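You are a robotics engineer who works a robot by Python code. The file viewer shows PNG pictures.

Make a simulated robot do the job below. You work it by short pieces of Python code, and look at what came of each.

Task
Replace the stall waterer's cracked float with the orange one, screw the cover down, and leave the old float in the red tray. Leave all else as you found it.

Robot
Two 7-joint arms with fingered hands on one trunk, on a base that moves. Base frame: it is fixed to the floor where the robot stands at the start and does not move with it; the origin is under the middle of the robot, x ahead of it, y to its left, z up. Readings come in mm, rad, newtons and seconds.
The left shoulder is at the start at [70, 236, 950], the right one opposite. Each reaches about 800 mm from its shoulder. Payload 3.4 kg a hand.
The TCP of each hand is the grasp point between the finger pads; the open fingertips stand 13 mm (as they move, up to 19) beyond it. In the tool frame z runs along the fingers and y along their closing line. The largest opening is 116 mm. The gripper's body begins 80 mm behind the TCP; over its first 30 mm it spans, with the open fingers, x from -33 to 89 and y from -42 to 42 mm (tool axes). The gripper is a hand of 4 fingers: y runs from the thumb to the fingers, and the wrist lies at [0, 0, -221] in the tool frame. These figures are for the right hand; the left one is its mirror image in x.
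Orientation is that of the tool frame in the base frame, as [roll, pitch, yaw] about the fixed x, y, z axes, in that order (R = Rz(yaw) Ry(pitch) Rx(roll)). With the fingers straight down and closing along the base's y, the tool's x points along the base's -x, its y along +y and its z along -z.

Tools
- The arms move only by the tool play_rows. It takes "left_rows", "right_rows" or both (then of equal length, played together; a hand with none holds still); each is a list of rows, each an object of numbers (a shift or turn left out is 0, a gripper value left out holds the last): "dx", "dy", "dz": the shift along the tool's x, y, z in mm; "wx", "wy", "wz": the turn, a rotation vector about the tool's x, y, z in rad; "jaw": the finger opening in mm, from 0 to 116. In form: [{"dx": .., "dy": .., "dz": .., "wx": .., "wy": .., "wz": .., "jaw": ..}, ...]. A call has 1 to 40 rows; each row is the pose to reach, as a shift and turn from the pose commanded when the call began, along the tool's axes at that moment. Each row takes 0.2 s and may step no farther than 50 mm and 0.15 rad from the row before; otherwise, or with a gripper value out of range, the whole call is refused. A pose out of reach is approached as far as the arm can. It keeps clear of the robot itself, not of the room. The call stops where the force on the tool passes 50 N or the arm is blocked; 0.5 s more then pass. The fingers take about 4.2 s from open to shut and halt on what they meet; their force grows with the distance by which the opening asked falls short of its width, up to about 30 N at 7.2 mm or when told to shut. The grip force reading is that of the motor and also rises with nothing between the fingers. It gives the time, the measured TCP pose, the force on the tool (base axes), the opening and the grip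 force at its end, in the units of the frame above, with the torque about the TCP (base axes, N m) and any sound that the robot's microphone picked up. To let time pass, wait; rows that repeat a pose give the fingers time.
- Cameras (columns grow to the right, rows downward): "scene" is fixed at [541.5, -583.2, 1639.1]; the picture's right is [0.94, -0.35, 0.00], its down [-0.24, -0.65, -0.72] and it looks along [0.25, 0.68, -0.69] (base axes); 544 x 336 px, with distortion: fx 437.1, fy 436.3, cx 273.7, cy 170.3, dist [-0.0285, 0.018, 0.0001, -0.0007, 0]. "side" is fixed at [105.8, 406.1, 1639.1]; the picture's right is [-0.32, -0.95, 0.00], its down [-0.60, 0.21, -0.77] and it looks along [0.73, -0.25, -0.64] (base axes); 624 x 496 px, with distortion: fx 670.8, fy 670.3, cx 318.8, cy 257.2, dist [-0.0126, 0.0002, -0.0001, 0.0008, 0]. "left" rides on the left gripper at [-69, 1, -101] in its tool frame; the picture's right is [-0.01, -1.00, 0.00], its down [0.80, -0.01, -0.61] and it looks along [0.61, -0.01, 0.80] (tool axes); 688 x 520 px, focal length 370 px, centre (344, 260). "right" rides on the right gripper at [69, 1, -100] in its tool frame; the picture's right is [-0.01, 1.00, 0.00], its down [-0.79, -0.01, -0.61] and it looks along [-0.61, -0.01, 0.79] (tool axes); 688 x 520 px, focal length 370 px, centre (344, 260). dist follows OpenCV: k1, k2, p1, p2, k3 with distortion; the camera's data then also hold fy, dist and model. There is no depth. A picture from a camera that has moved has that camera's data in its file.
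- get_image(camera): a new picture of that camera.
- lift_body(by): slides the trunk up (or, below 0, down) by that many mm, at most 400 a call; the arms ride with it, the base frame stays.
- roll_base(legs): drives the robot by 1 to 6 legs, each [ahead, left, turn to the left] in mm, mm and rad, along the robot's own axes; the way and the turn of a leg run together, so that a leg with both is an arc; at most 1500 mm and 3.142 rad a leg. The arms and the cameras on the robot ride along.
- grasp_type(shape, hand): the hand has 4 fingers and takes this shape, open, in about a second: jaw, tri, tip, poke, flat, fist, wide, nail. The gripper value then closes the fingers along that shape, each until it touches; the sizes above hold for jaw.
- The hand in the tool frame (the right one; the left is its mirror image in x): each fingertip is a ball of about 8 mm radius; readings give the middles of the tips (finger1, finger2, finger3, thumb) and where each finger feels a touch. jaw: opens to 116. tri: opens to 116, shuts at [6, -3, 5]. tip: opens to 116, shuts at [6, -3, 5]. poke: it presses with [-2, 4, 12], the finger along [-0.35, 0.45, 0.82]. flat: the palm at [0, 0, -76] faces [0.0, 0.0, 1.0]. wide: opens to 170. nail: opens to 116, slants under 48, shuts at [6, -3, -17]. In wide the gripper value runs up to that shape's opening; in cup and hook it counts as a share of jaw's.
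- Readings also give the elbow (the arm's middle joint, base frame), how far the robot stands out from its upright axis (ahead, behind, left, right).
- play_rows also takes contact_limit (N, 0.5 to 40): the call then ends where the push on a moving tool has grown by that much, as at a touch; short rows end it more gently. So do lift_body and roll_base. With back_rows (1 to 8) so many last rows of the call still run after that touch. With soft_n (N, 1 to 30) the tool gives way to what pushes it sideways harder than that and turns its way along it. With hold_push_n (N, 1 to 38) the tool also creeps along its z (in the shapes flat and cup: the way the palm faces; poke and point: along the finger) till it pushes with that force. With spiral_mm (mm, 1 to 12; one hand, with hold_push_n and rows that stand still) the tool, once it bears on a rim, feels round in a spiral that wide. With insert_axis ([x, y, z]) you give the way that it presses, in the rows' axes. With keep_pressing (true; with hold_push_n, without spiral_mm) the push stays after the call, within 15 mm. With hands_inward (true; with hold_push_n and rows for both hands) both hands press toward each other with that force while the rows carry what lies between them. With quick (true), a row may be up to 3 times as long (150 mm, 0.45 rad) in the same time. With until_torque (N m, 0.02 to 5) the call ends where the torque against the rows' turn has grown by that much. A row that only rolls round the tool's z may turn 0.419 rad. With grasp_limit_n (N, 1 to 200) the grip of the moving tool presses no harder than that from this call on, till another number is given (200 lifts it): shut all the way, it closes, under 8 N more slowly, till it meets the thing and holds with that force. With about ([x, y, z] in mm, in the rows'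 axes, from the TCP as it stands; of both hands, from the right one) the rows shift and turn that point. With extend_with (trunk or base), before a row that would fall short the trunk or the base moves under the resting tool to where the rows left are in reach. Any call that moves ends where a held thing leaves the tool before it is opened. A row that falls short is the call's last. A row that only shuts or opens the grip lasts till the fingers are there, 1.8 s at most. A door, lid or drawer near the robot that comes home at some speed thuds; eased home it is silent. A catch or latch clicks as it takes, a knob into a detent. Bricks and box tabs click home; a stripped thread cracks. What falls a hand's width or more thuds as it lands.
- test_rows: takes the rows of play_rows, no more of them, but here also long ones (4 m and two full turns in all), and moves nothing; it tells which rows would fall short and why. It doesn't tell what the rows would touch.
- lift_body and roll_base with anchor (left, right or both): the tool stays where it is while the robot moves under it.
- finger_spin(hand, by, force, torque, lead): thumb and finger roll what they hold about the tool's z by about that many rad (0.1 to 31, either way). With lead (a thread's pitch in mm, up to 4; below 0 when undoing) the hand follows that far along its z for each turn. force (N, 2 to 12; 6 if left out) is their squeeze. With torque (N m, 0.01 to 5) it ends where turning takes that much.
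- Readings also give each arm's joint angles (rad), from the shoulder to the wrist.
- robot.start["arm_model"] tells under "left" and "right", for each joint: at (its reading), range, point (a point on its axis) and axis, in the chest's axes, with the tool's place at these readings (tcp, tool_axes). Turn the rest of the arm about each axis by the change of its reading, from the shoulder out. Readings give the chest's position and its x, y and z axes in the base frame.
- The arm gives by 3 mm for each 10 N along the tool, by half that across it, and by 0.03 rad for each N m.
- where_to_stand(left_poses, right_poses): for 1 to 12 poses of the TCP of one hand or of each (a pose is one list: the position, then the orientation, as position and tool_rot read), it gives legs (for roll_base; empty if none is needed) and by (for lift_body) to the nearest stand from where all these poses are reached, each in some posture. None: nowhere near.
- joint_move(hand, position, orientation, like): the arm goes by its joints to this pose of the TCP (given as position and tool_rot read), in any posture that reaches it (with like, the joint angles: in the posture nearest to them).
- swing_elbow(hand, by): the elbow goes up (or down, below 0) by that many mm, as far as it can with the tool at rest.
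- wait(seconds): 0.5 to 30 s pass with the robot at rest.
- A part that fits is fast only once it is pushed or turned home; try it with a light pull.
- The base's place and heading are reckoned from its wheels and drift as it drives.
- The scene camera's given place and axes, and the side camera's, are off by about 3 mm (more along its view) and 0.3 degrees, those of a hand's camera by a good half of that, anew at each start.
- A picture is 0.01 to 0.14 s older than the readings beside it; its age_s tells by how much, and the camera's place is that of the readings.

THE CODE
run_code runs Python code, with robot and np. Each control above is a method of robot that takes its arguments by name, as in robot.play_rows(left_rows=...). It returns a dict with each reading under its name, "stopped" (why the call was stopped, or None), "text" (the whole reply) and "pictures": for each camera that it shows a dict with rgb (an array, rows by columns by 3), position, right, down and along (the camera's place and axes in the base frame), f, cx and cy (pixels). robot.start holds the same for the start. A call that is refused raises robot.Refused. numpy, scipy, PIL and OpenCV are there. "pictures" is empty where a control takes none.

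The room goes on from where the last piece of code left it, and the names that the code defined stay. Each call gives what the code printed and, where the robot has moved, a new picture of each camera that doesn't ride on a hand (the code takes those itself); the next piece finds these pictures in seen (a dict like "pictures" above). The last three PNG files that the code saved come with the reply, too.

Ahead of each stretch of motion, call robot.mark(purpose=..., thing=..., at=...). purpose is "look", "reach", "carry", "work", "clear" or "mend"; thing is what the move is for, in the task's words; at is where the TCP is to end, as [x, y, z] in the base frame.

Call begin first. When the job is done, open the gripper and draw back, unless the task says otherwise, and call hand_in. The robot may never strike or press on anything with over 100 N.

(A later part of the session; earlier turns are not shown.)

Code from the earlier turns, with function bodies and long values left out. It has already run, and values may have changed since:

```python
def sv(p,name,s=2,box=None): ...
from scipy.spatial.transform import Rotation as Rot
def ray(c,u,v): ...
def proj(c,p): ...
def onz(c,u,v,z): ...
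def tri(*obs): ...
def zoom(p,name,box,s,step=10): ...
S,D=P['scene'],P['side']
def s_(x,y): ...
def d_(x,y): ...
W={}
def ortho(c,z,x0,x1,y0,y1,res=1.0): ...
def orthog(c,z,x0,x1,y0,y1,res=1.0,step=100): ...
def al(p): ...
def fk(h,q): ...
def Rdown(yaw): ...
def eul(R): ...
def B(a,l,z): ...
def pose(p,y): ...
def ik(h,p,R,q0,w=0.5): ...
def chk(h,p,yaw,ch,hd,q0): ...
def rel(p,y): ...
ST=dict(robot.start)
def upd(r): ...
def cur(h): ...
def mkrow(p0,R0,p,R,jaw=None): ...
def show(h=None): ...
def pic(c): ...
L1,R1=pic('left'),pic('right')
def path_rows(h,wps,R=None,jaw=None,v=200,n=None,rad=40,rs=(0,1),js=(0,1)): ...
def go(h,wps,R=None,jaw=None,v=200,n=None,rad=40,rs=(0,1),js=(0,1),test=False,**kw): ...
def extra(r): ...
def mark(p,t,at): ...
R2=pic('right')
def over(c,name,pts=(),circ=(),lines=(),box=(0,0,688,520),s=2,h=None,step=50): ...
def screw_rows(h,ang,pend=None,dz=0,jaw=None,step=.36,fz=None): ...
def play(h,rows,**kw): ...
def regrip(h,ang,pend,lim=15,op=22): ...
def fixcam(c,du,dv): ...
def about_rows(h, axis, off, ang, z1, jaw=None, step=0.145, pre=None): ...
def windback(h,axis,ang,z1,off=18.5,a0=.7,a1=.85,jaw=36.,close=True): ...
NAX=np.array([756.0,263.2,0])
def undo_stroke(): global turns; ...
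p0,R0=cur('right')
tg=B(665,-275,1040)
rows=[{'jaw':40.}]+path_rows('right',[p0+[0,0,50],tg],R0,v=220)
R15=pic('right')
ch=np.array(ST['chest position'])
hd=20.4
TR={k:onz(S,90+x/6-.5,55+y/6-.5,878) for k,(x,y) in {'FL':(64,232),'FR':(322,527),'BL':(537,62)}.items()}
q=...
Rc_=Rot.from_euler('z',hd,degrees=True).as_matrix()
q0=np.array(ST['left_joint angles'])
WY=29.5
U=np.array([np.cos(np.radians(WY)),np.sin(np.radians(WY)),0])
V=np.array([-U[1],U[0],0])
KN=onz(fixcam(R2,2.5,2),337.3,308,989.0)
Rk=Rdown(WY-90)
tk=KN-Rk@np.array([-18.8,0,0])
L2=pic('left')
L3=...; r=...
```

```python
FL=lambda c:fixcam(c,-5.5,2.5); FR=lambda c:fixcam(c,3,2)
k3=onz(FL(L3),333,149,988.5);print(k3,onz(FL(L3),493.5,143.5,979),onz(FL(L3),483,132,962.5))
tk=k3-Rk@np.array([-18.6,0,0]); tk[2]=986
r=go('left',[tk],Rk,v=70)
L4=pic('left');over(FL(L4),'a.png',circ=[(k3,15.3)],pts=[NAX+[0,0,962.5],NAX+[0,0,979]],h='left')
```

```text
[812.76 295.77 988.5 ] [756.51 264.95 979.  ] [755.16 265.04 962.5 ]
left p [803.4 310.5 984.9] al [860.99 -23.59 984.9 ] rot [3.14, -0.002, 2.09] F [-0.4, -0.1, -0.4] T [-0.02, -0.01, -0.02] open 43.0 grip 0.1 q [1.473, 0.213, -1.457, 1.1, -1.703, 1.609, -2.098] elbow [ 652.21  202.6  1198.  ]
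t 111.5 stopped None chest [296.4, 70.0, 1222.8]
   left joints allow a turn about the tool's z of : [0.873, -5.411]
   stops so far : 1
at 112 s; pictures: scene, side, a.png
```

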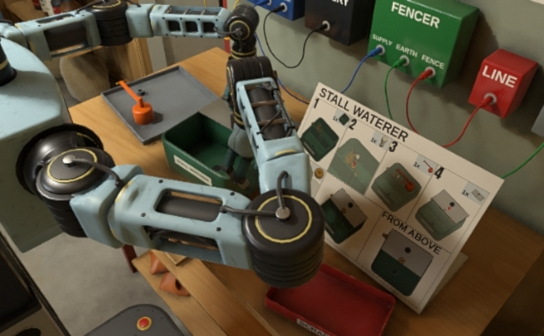

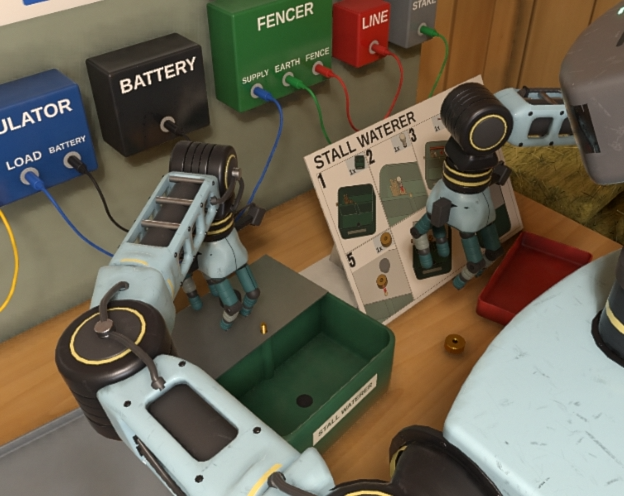

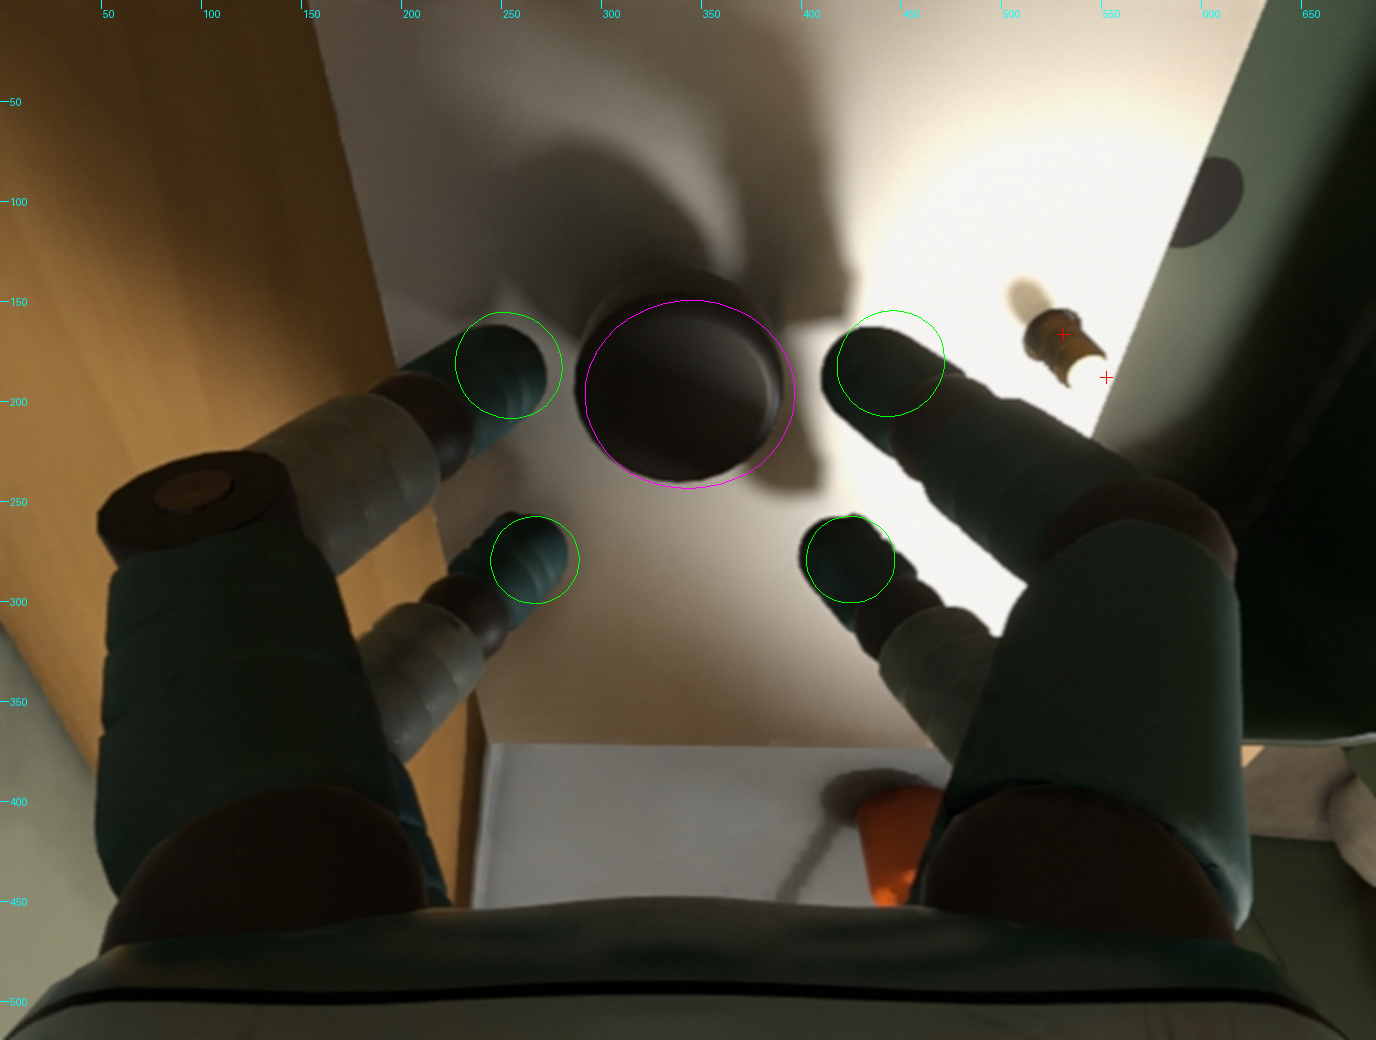

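```python
r=play('left',[{'jaw':0.}],grasp_limit_n=22)
L5=pic('left'); COV_POSE=cur('left')
p0,R0=cur('left')
mark('carry','cover',p0+[0,0,45])
if r['left_grip_force']>12:
    r=go('left',[p0+[0,0,45]],n=10,contact_limit=14)
L6=pic('left');over(FL(L5),'a.png');over(FL(L6),'b.png',pts=[NAX+[0,0,962.5],NAX+[0,0,979]])
```

```text
left p [800.8 312.  985.8] al [859.17 -21.2  985.8 ] rot [3.138, -0.002, 2.09] F [-2.0, 0.0, -0.7] T [0.05, -0.01, -0.06] open 17.5 grip 22.0 q [1.471, 0.215, -1.457, 1.105, -1.705, 1.607, -2.096] elbow [ 651.31  202.   1200.5 ]
t 114.0 stopped None chest [296.2, 70.2, 1222.8]
   left_mean force : [-0.26, -0.01, 0.18]
   left_touch : [[-18.9, 16.7, 5.5], None, None, [-19.5, -14.8, 4.0]]
   right_mean force : [-0.08, 0.09, -0.08]
   left joints allow a turn about the tool's z of : [0.873, -5.411]
   stops so far : 1
  tips [[-19.1, 22.0, 4.4], [18.6, 5.0, 3.2], [19.2, -5.9, 3.9], [-19.5, -18.9, 4.6]]
left p [ 804.2  314.1 1030.8] al [ 863.12  -20.58 1030.8 ] rot [3.141, -0.002, 2.09] F [0.5, -0.3, -4.8] T [0.1, -0.01, 0.01] open 17.2 grip 21.8 q [1.546, 0.208, -1.422, 1.087, -1.663, 1.688, -2.103] elbow [ 652.02  203.44 1220.9 ]
t 116.6 stopped None chest [298.4, 69.4, 1223.2]
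   left_touch : [[-19.3, 16.6, 4.3], None, None, [-18.8, -14.6, 3.1]]
   left joints allow a turn about the tool's z of : [0.873, -5.061]
   stops so far : 1
at 117 s; pictures: scene, side, a.png, b.png
```

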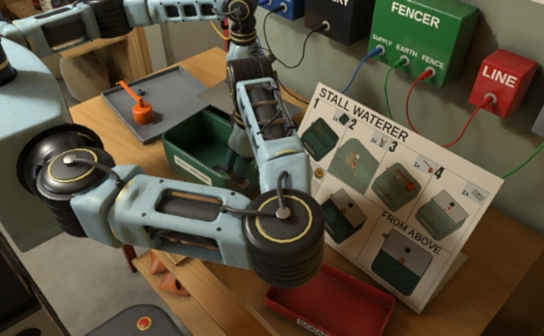

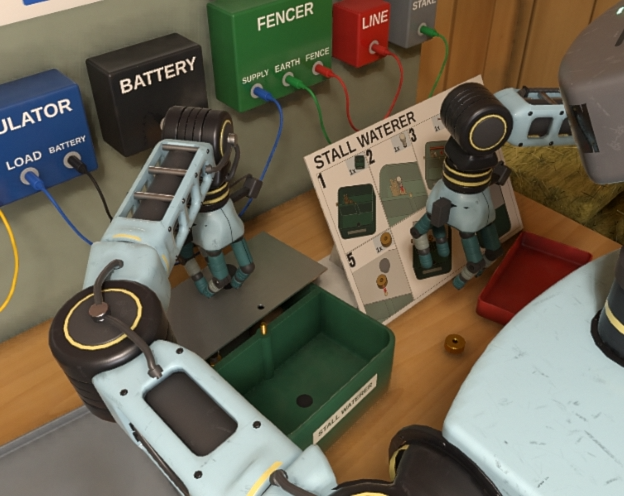

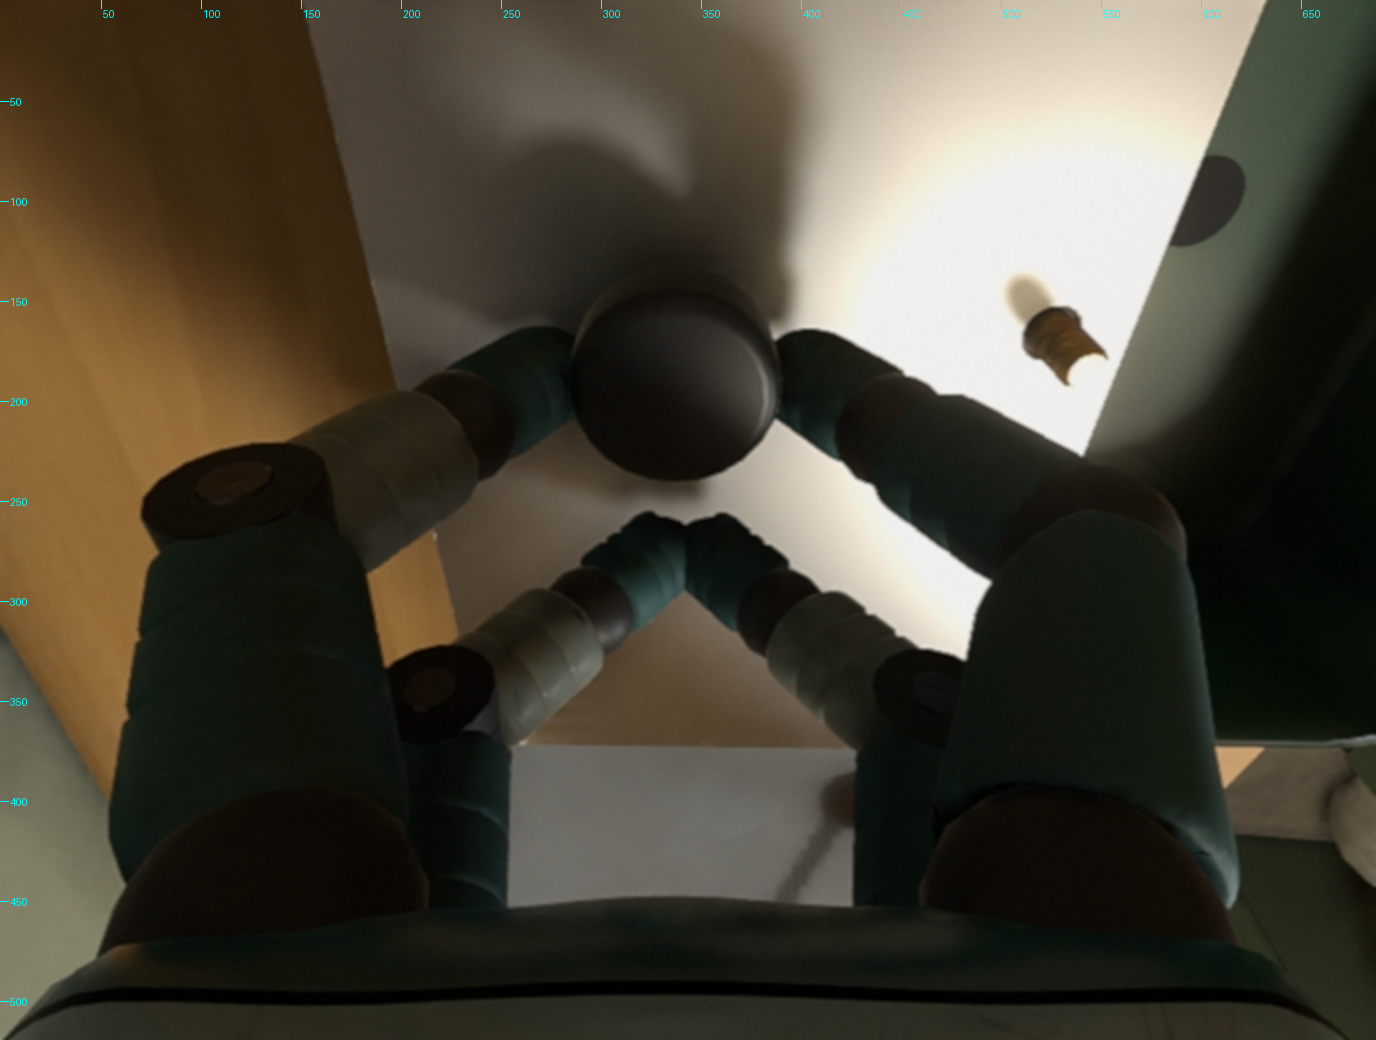

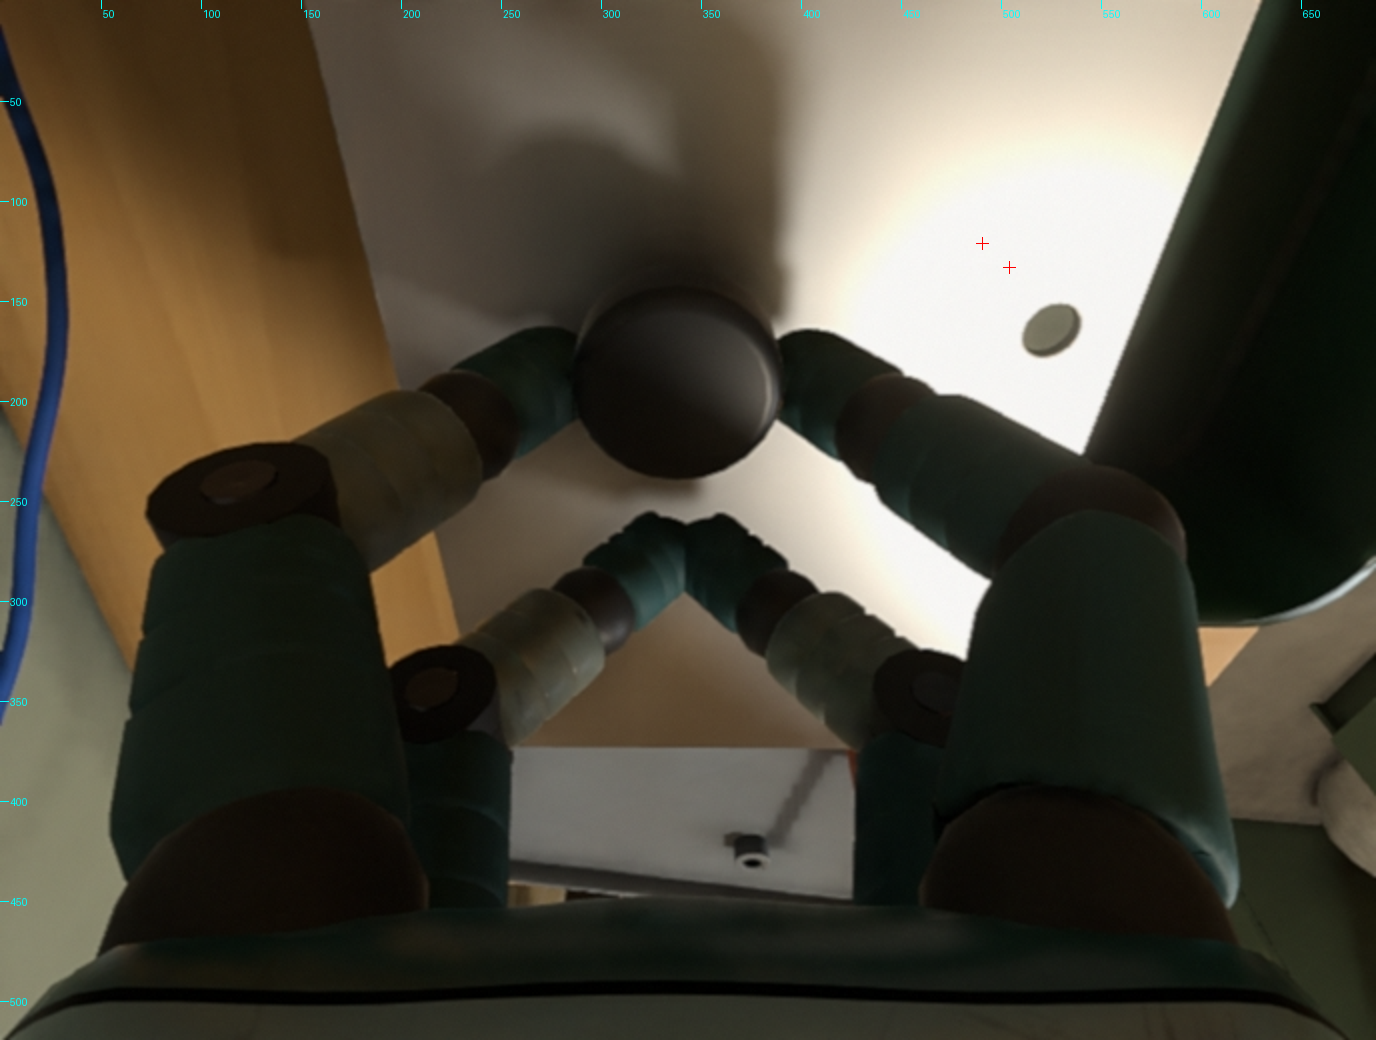

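```python
print('BR',onz(D,114,391,874),'BL',tri((FL(L3),240.5,447),(S,179,64.8)),'FR',tri((FL(L1),475,97),(FL(L2),434,147)),'FL',onz(FL(L1),90,72,874))
print('holder',tri((FL(L3),375.5,438.5),(FL(L2),146,166)),onz(FL(L6),376.3,431.5,875))
zoom(L2,'a.png',(130,95,350,270),6,10);zoom(L1,'b.png',(100,0,400,70),5,10)
zoom(seen['side'],'c.png',(150,220,350,380),6,10)
```

```text
BR [789.03 486.18 874.  ] BL (array([697.91, 764.99, 873.04]), [1.6, 1.6]) FR (array([530.7 , 394.55, 889.15]), [0.2, 0.2]) FL [438.23 676.69 874.  ]
holder (array([558.6 , 640.89, 880.06]), [2.2, 2.2]) [551.74 645.6  875.  ]
at 117 s; pictures: a.png, b.png, c.png
```

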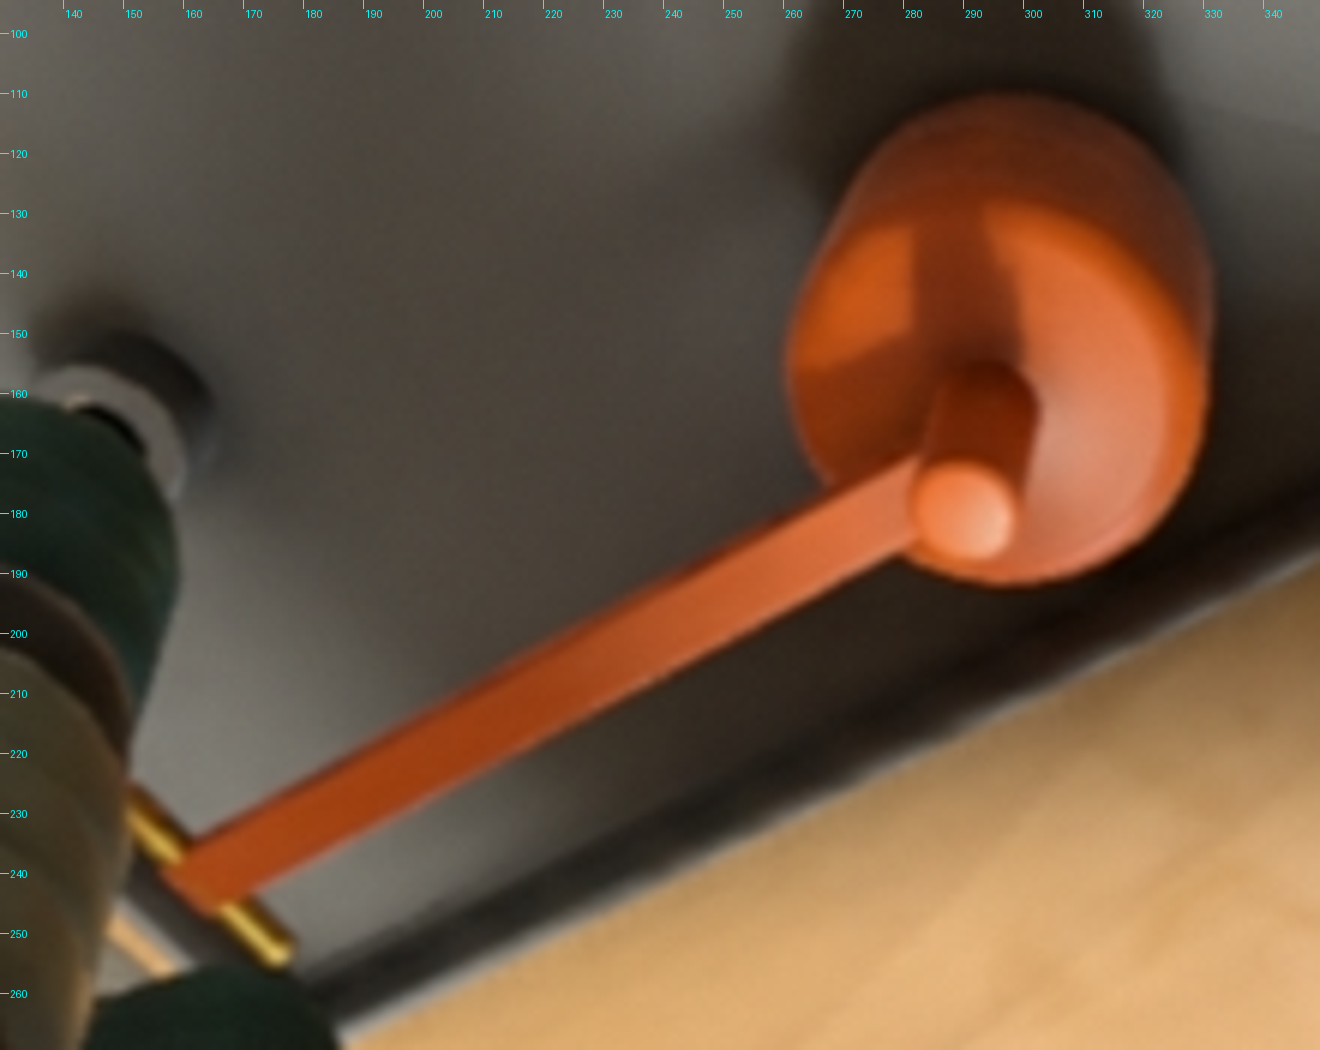

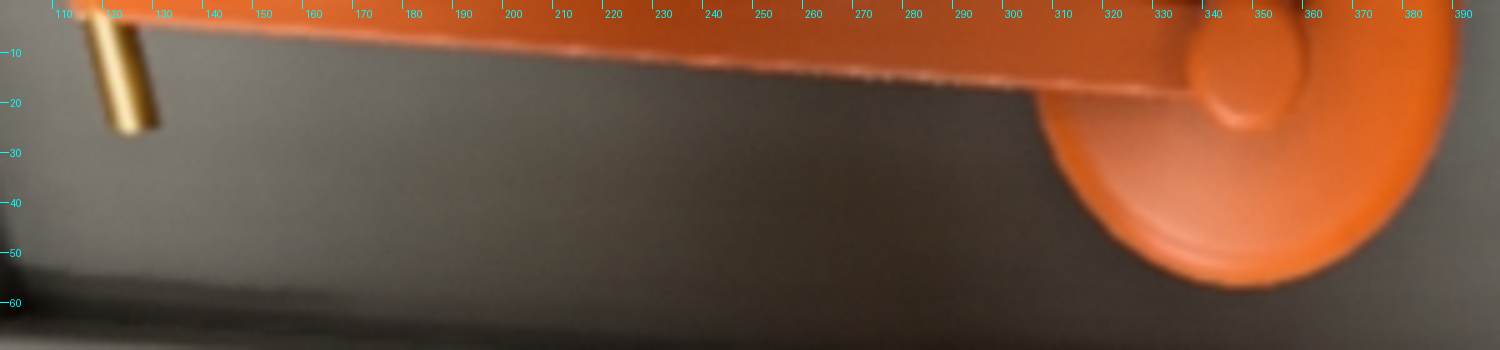

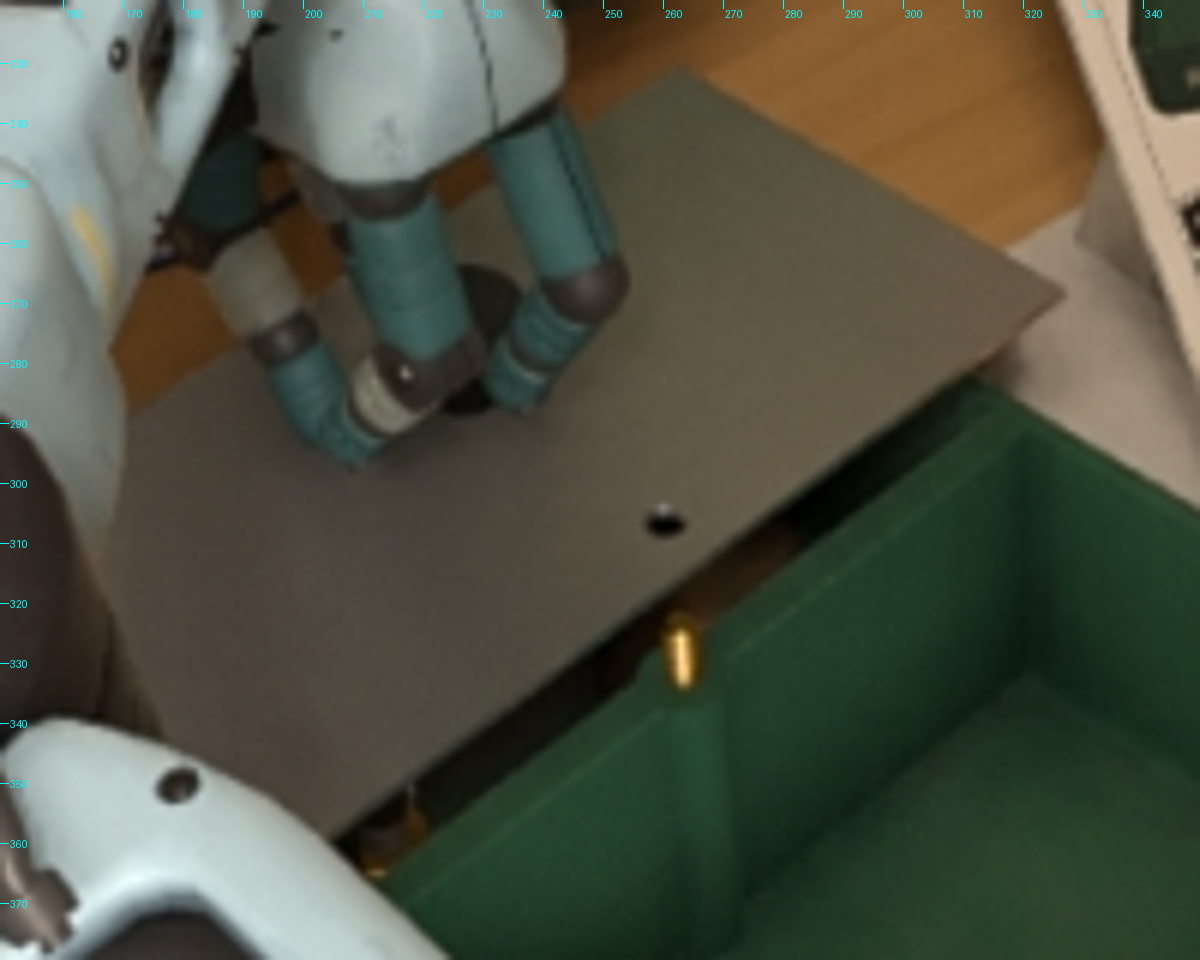

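```python
TY=18.1; TU=np.array([np.cos(np.radians(TY)),np.sin(np.radians(TY)),0]); TV=np.array([-TU[1],TU[0],0])
kt=np.array([743.5,625.5,0])-69*TU-4*TV
Rt=Rdown(TY-90+.3); tt=kt-Rt@np.array([-19,0,0]); tt[2]=918
mark('carry','cover',[tt[0],tt[1],889])
wp=[[tt[0],tt[1],1032],tt]
t=robot.test_rows(left_rows=path_rows('left',wp,Rt,v=170,rad=45))['text'];print(t)
if t.startswith('every'):
    r=go('left',wp,Rt,v=170,rad=45)
    L7=pic('left');over(FL(L7),'a.png',lines=[[kt+a*TU+b*TV+[0,0,864] for a,b in [(52,122),(52,-60),(-78,-60),(-78,122),(52,122)]]])
```

```text
every row is in reach
left fingertips at the last pose, as now bent (base frame): [[700.0, 606.0, 913.0], [672.0, 637.0, 913.0], [663.0, 634.0, 913.0], [661.0, 593.0, 913.0]]
left p [674.  617.4 916. ] al [860.05 309.47 916.  ] rot [-3.139, 0.003, 1.889] F [0.3, -0.6, -4.3] T [0.12, -0.04, -0.02] open 17.2 grip 22.1 q [1.306, 0.946, -1.426, 1.244, -1.695, 1.454, -2.883] elbow [ 564.08  379.84 1179.2 ]
t 121.1 stopped None chest [297.3, 70.5, 1222.7]
   left_touch : [[-18.2, 16.0, 5.2], None, None, [-19.2, -15.1, 3.6]]
   left joints allow a turn about the tool's z of : [0.0, -5.934]
   stops so far : 1
at 121 s; pictures: scene, side, a.png
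```

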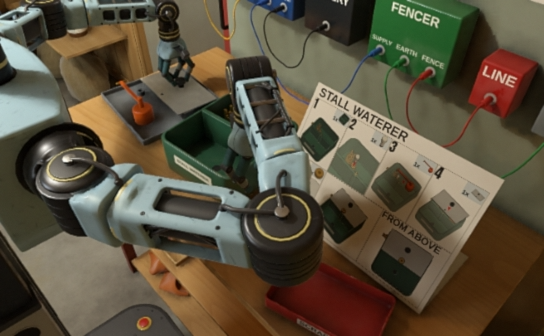

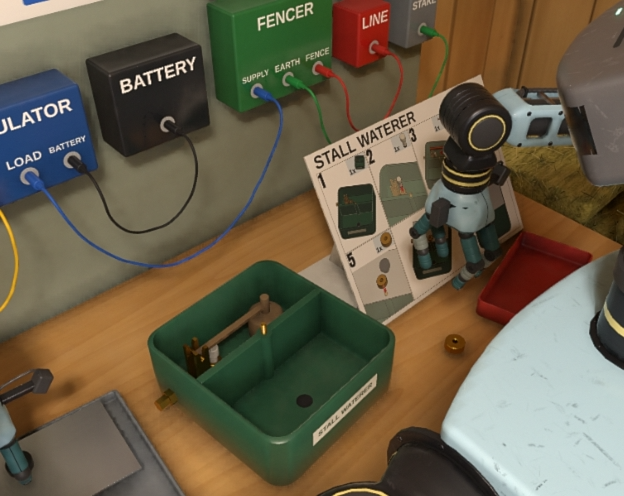

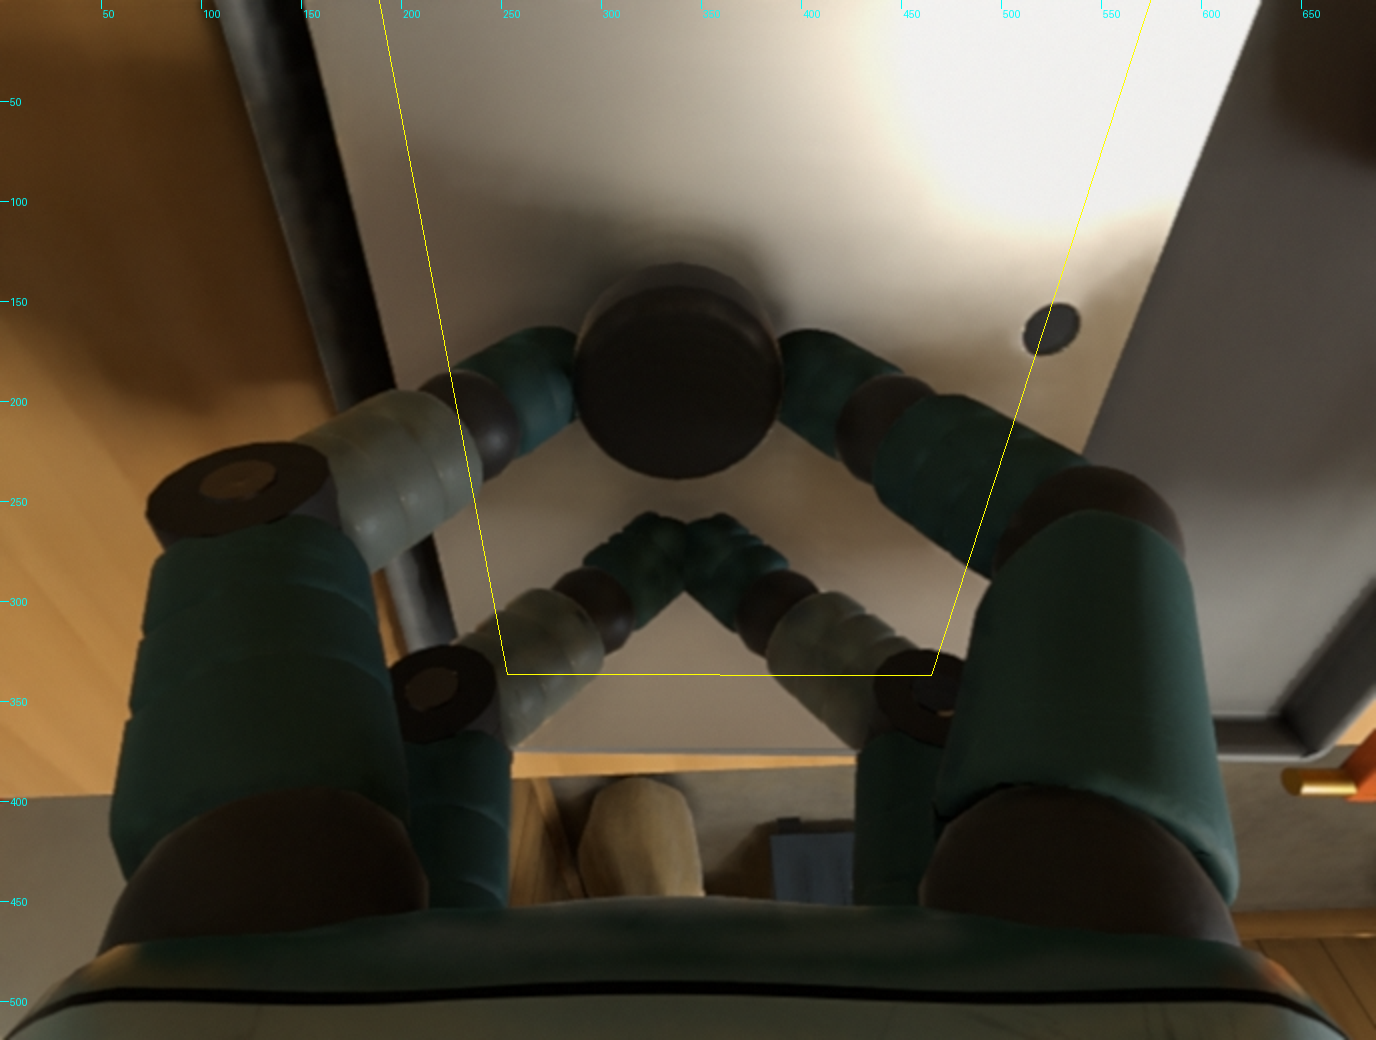

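```python
D2=seen['side']
p0,R0=cur('left')
r=go('left',[[p0[0],p0[1],882]],n=10,contact_limit=4)
L8=pic('left');over(FL(L8),'a.png');zoom(D2,'b.png',(140,250,340,400),7,10)
```

```text
left p [675.2 618.2 899.3] al [861.46 309.75 899.3 ] rot [-3.139, 0.004, 1.888] F [0.0, -1.0, -1.8] T [0.02, -0.05, 0.01] open 17.3 grip 22.0 q [1.274, 0.93, -1.431, 1.215, -1.7, 1.417, -2.896] elbow [ 562.68  380.64 1172.6 ]
t 123.2 stopped stopped in row 8 (left hand): the force on the tool changed by as much as was asked; the commanded pose now lies on the row's line, as far along as the tool got chest [297.5, 70.5, 1222.6]
   left_touch : [[-18.7, 15.9, 5.5], None, None, [-19.6, -14.4, 4.4]]
   left joints allow a turn about the tool's z of : [0.0, -5.934]
   stops so far : 1
   stopped in row 8 (left hand) : the force on the tool changed by as much as was asked; the commanded pose now lies on the row's line, as far along as the tool got
at 123 s; pictures: scene, side, a.png, b.png
```

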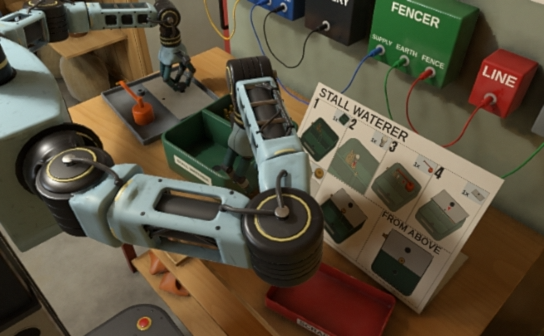

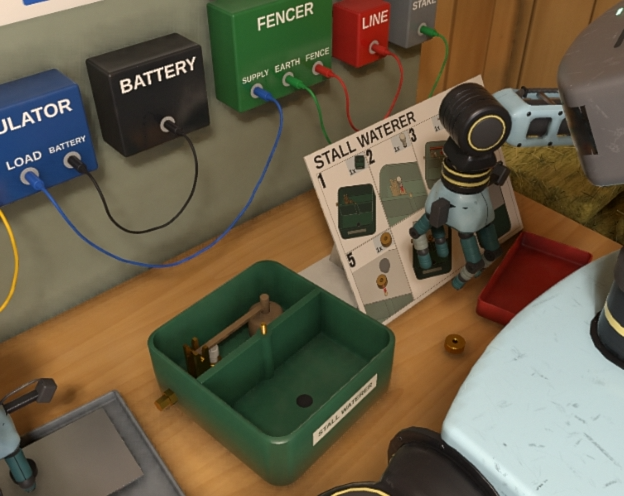

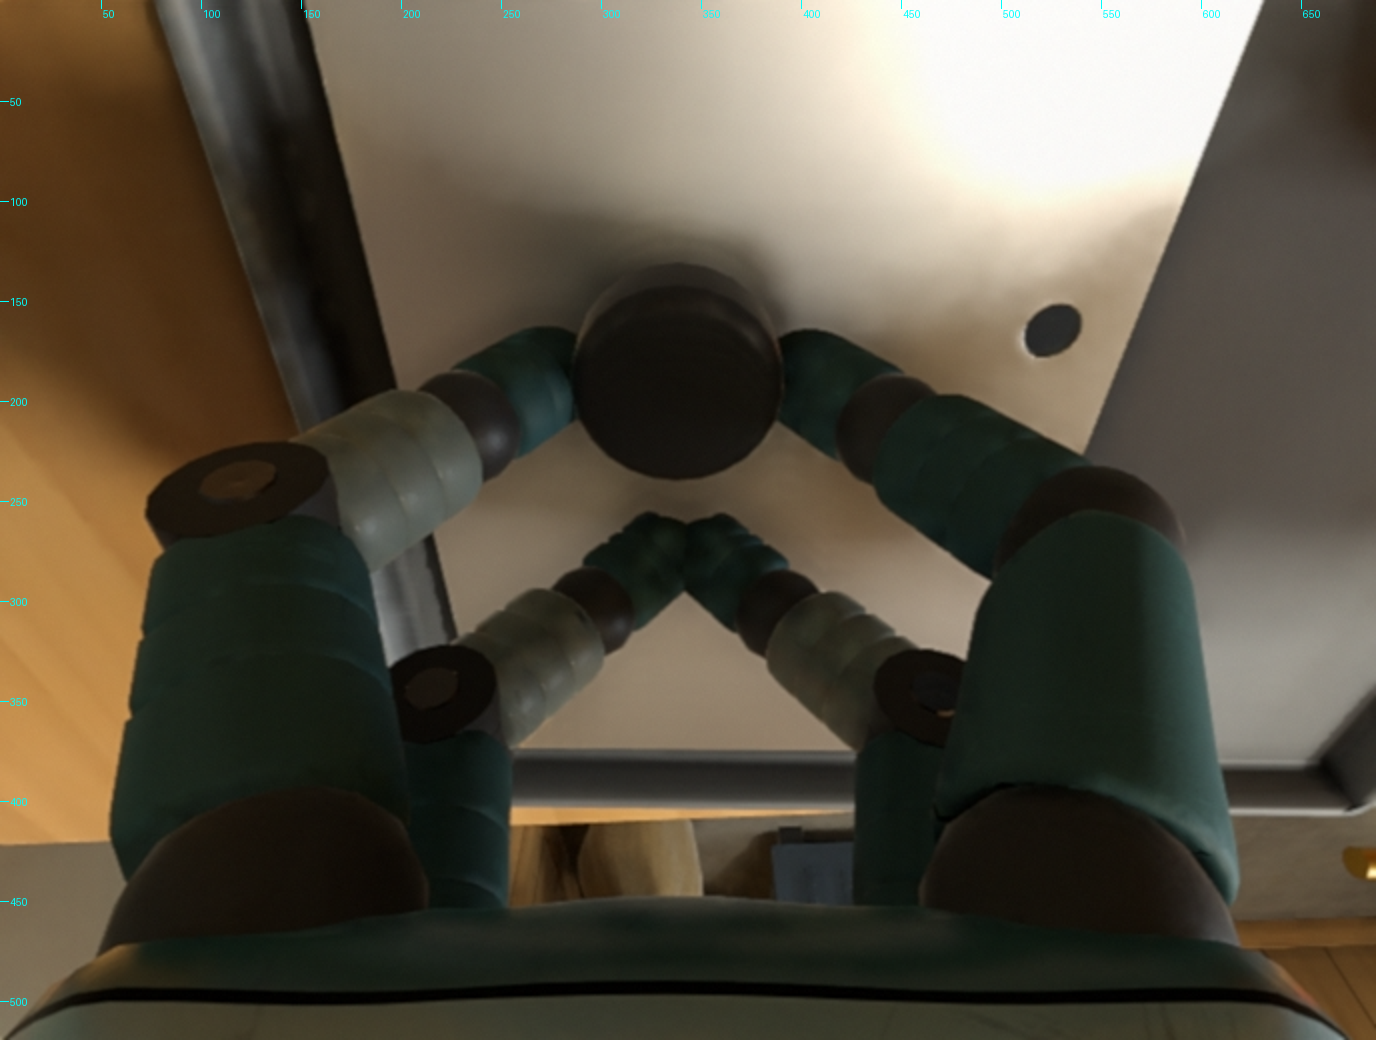

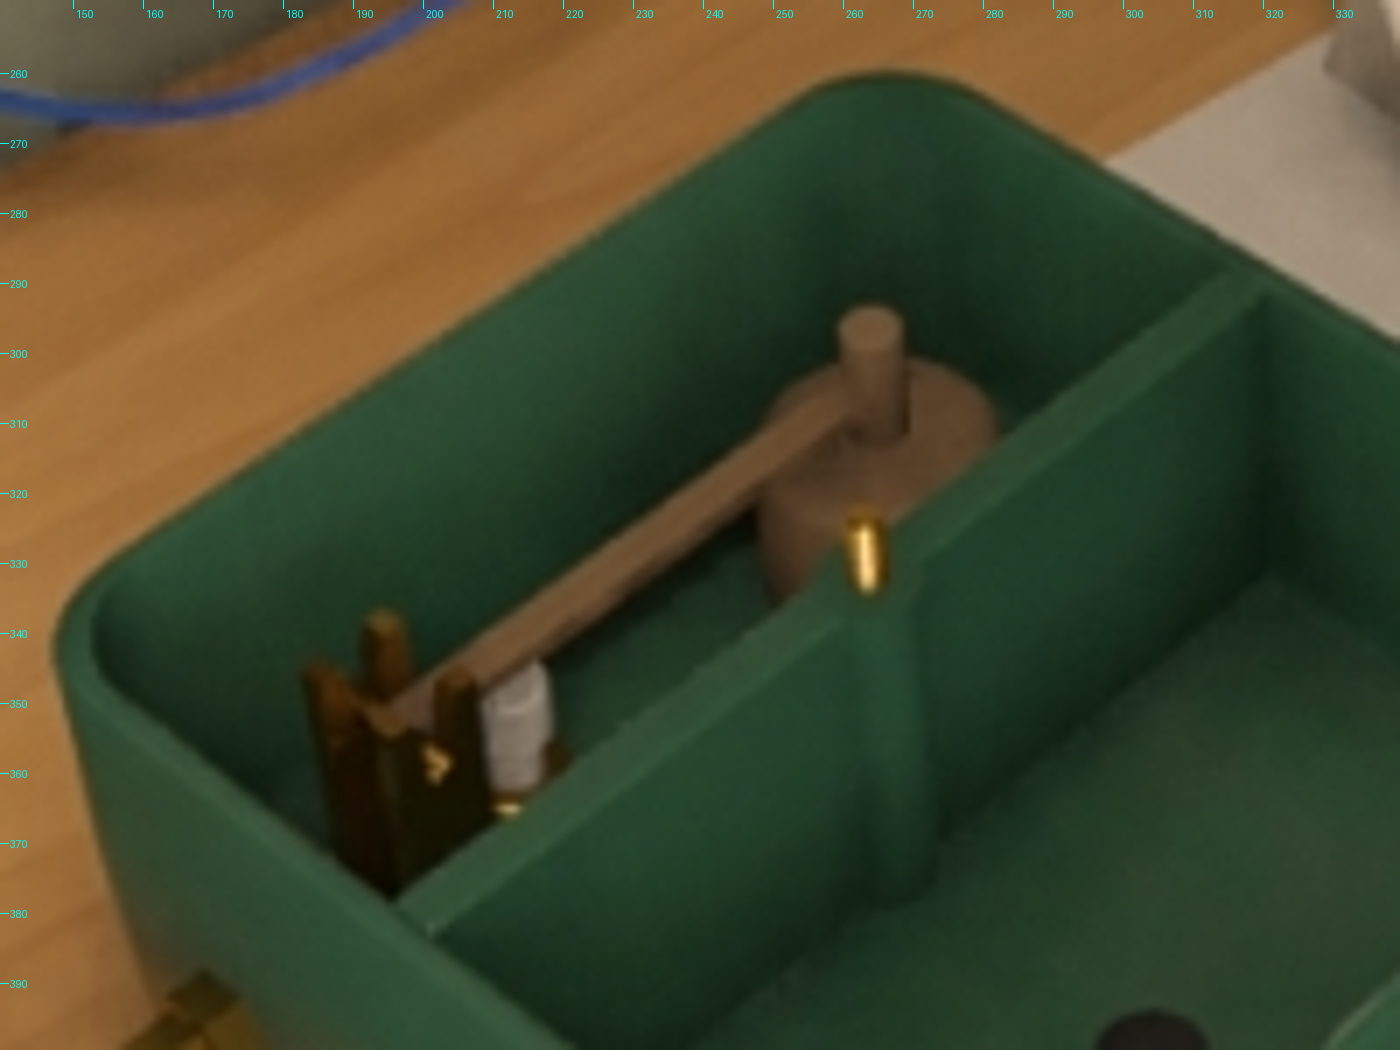

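```python
COV_SET=cur('left')
mark('clear','cover',COV_SET[0]+[0,0,70])
r=play('left',[{'jaw':42.}])
L9=pic('left');over(FL(L9),'a.png');S2=pic('scene');zoom(S2,'b.png',(90,45,310,205),6)
st=tri((FL(L1),349,12),(FL(L2),290,179.5));print('stem top',st)
print('pin near end',tri((FL(L1),126.3,25.5),(FL(L2),176.7,253.3)))
print('pin far end',tri((FL(L7),647,390.5),(FL(L8),678,431)))
print('with scene: stem',tri((FL(L1),349,12),(FL(L2),290,179.5),s_(297,258)),'pin',tri((FL(L1),126.3,25.5),(FL(L2),176.7,253.3),s_(155,173)))
for z in (925,930,935,940):print(z,onz(FL(L7),647,390.5,z),onz(FL(L8),678,431,z),onz(FL(L1),126.3,25.5,z),onz(FL(L2),176.7,253.3,z))
```

```text
left p [674.7 618.3 899.6] al [861.04 310.03 899.6 ] rot [-3.139, 0.004, 1.889] F [-0.1, -0.9, 0.3] T [0.0, 0.03, -0.01] open 41.6 grip 0.0 q [1.274, 0.929, -1.431, 1.211, -1.698, 1.417, -2.899] elbow [ 562.68  380.64 1172.6 ]
t 124.4 stopped None chest [297.2, 69.6, 1224.2]
   left_mean force : [-0.08, -0.4, -1.07]
   right_mean force : [-0.02, -0.02, -0.06]
   left joints allow a turn about the tool's z of : [0.0, -5.934]
   stops so far : 1
  tips [[-19.3, 29.9, 3.7], [19.0, 28.1, 5.7], [19.6, -28.3, 4.7], [-18.4, -29.2, 4.6]]
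stem top (array([548.7 , 507.26, 941.16]), [0.1, 0.1])
pin near end (array([492.67, 630.81, 923.08]), [0.2, 0.2])
pin far end (array([536.75, 637.25, 929.49]), [0.3, 0.3])
with scene: stem (array([546.92, 507.57, 941.75]), [1.8, 1.9, 3.6]) pin (array([491.09, 630.84, 925.4 ]), [2.3, 2.6, 4.8])
925 [528.35 641.31 925.  ] [526.7  642.88 925.  ] [493.24 630.15 925.  ] [493.76 629.35 925.  ]
930 [537.55 636.46 930.  ] [538.05 636.92 930.  ] [494.5  628.06 930.  ] [496.8  625.95 930.  ]
935 [546.75 631.62 935.  ] [549.39 630.97 935.  ] [495.76 625.97 935.  ] [499.85 622.55 935.  ]
940 [555.96 626.78 940.  ] [560.74 625.02 940.  ] [497.02 623.88 940.  ] [502.89 619.16 940.  ]
at 124 s; pictures: scene, side, a.png, b.png
```

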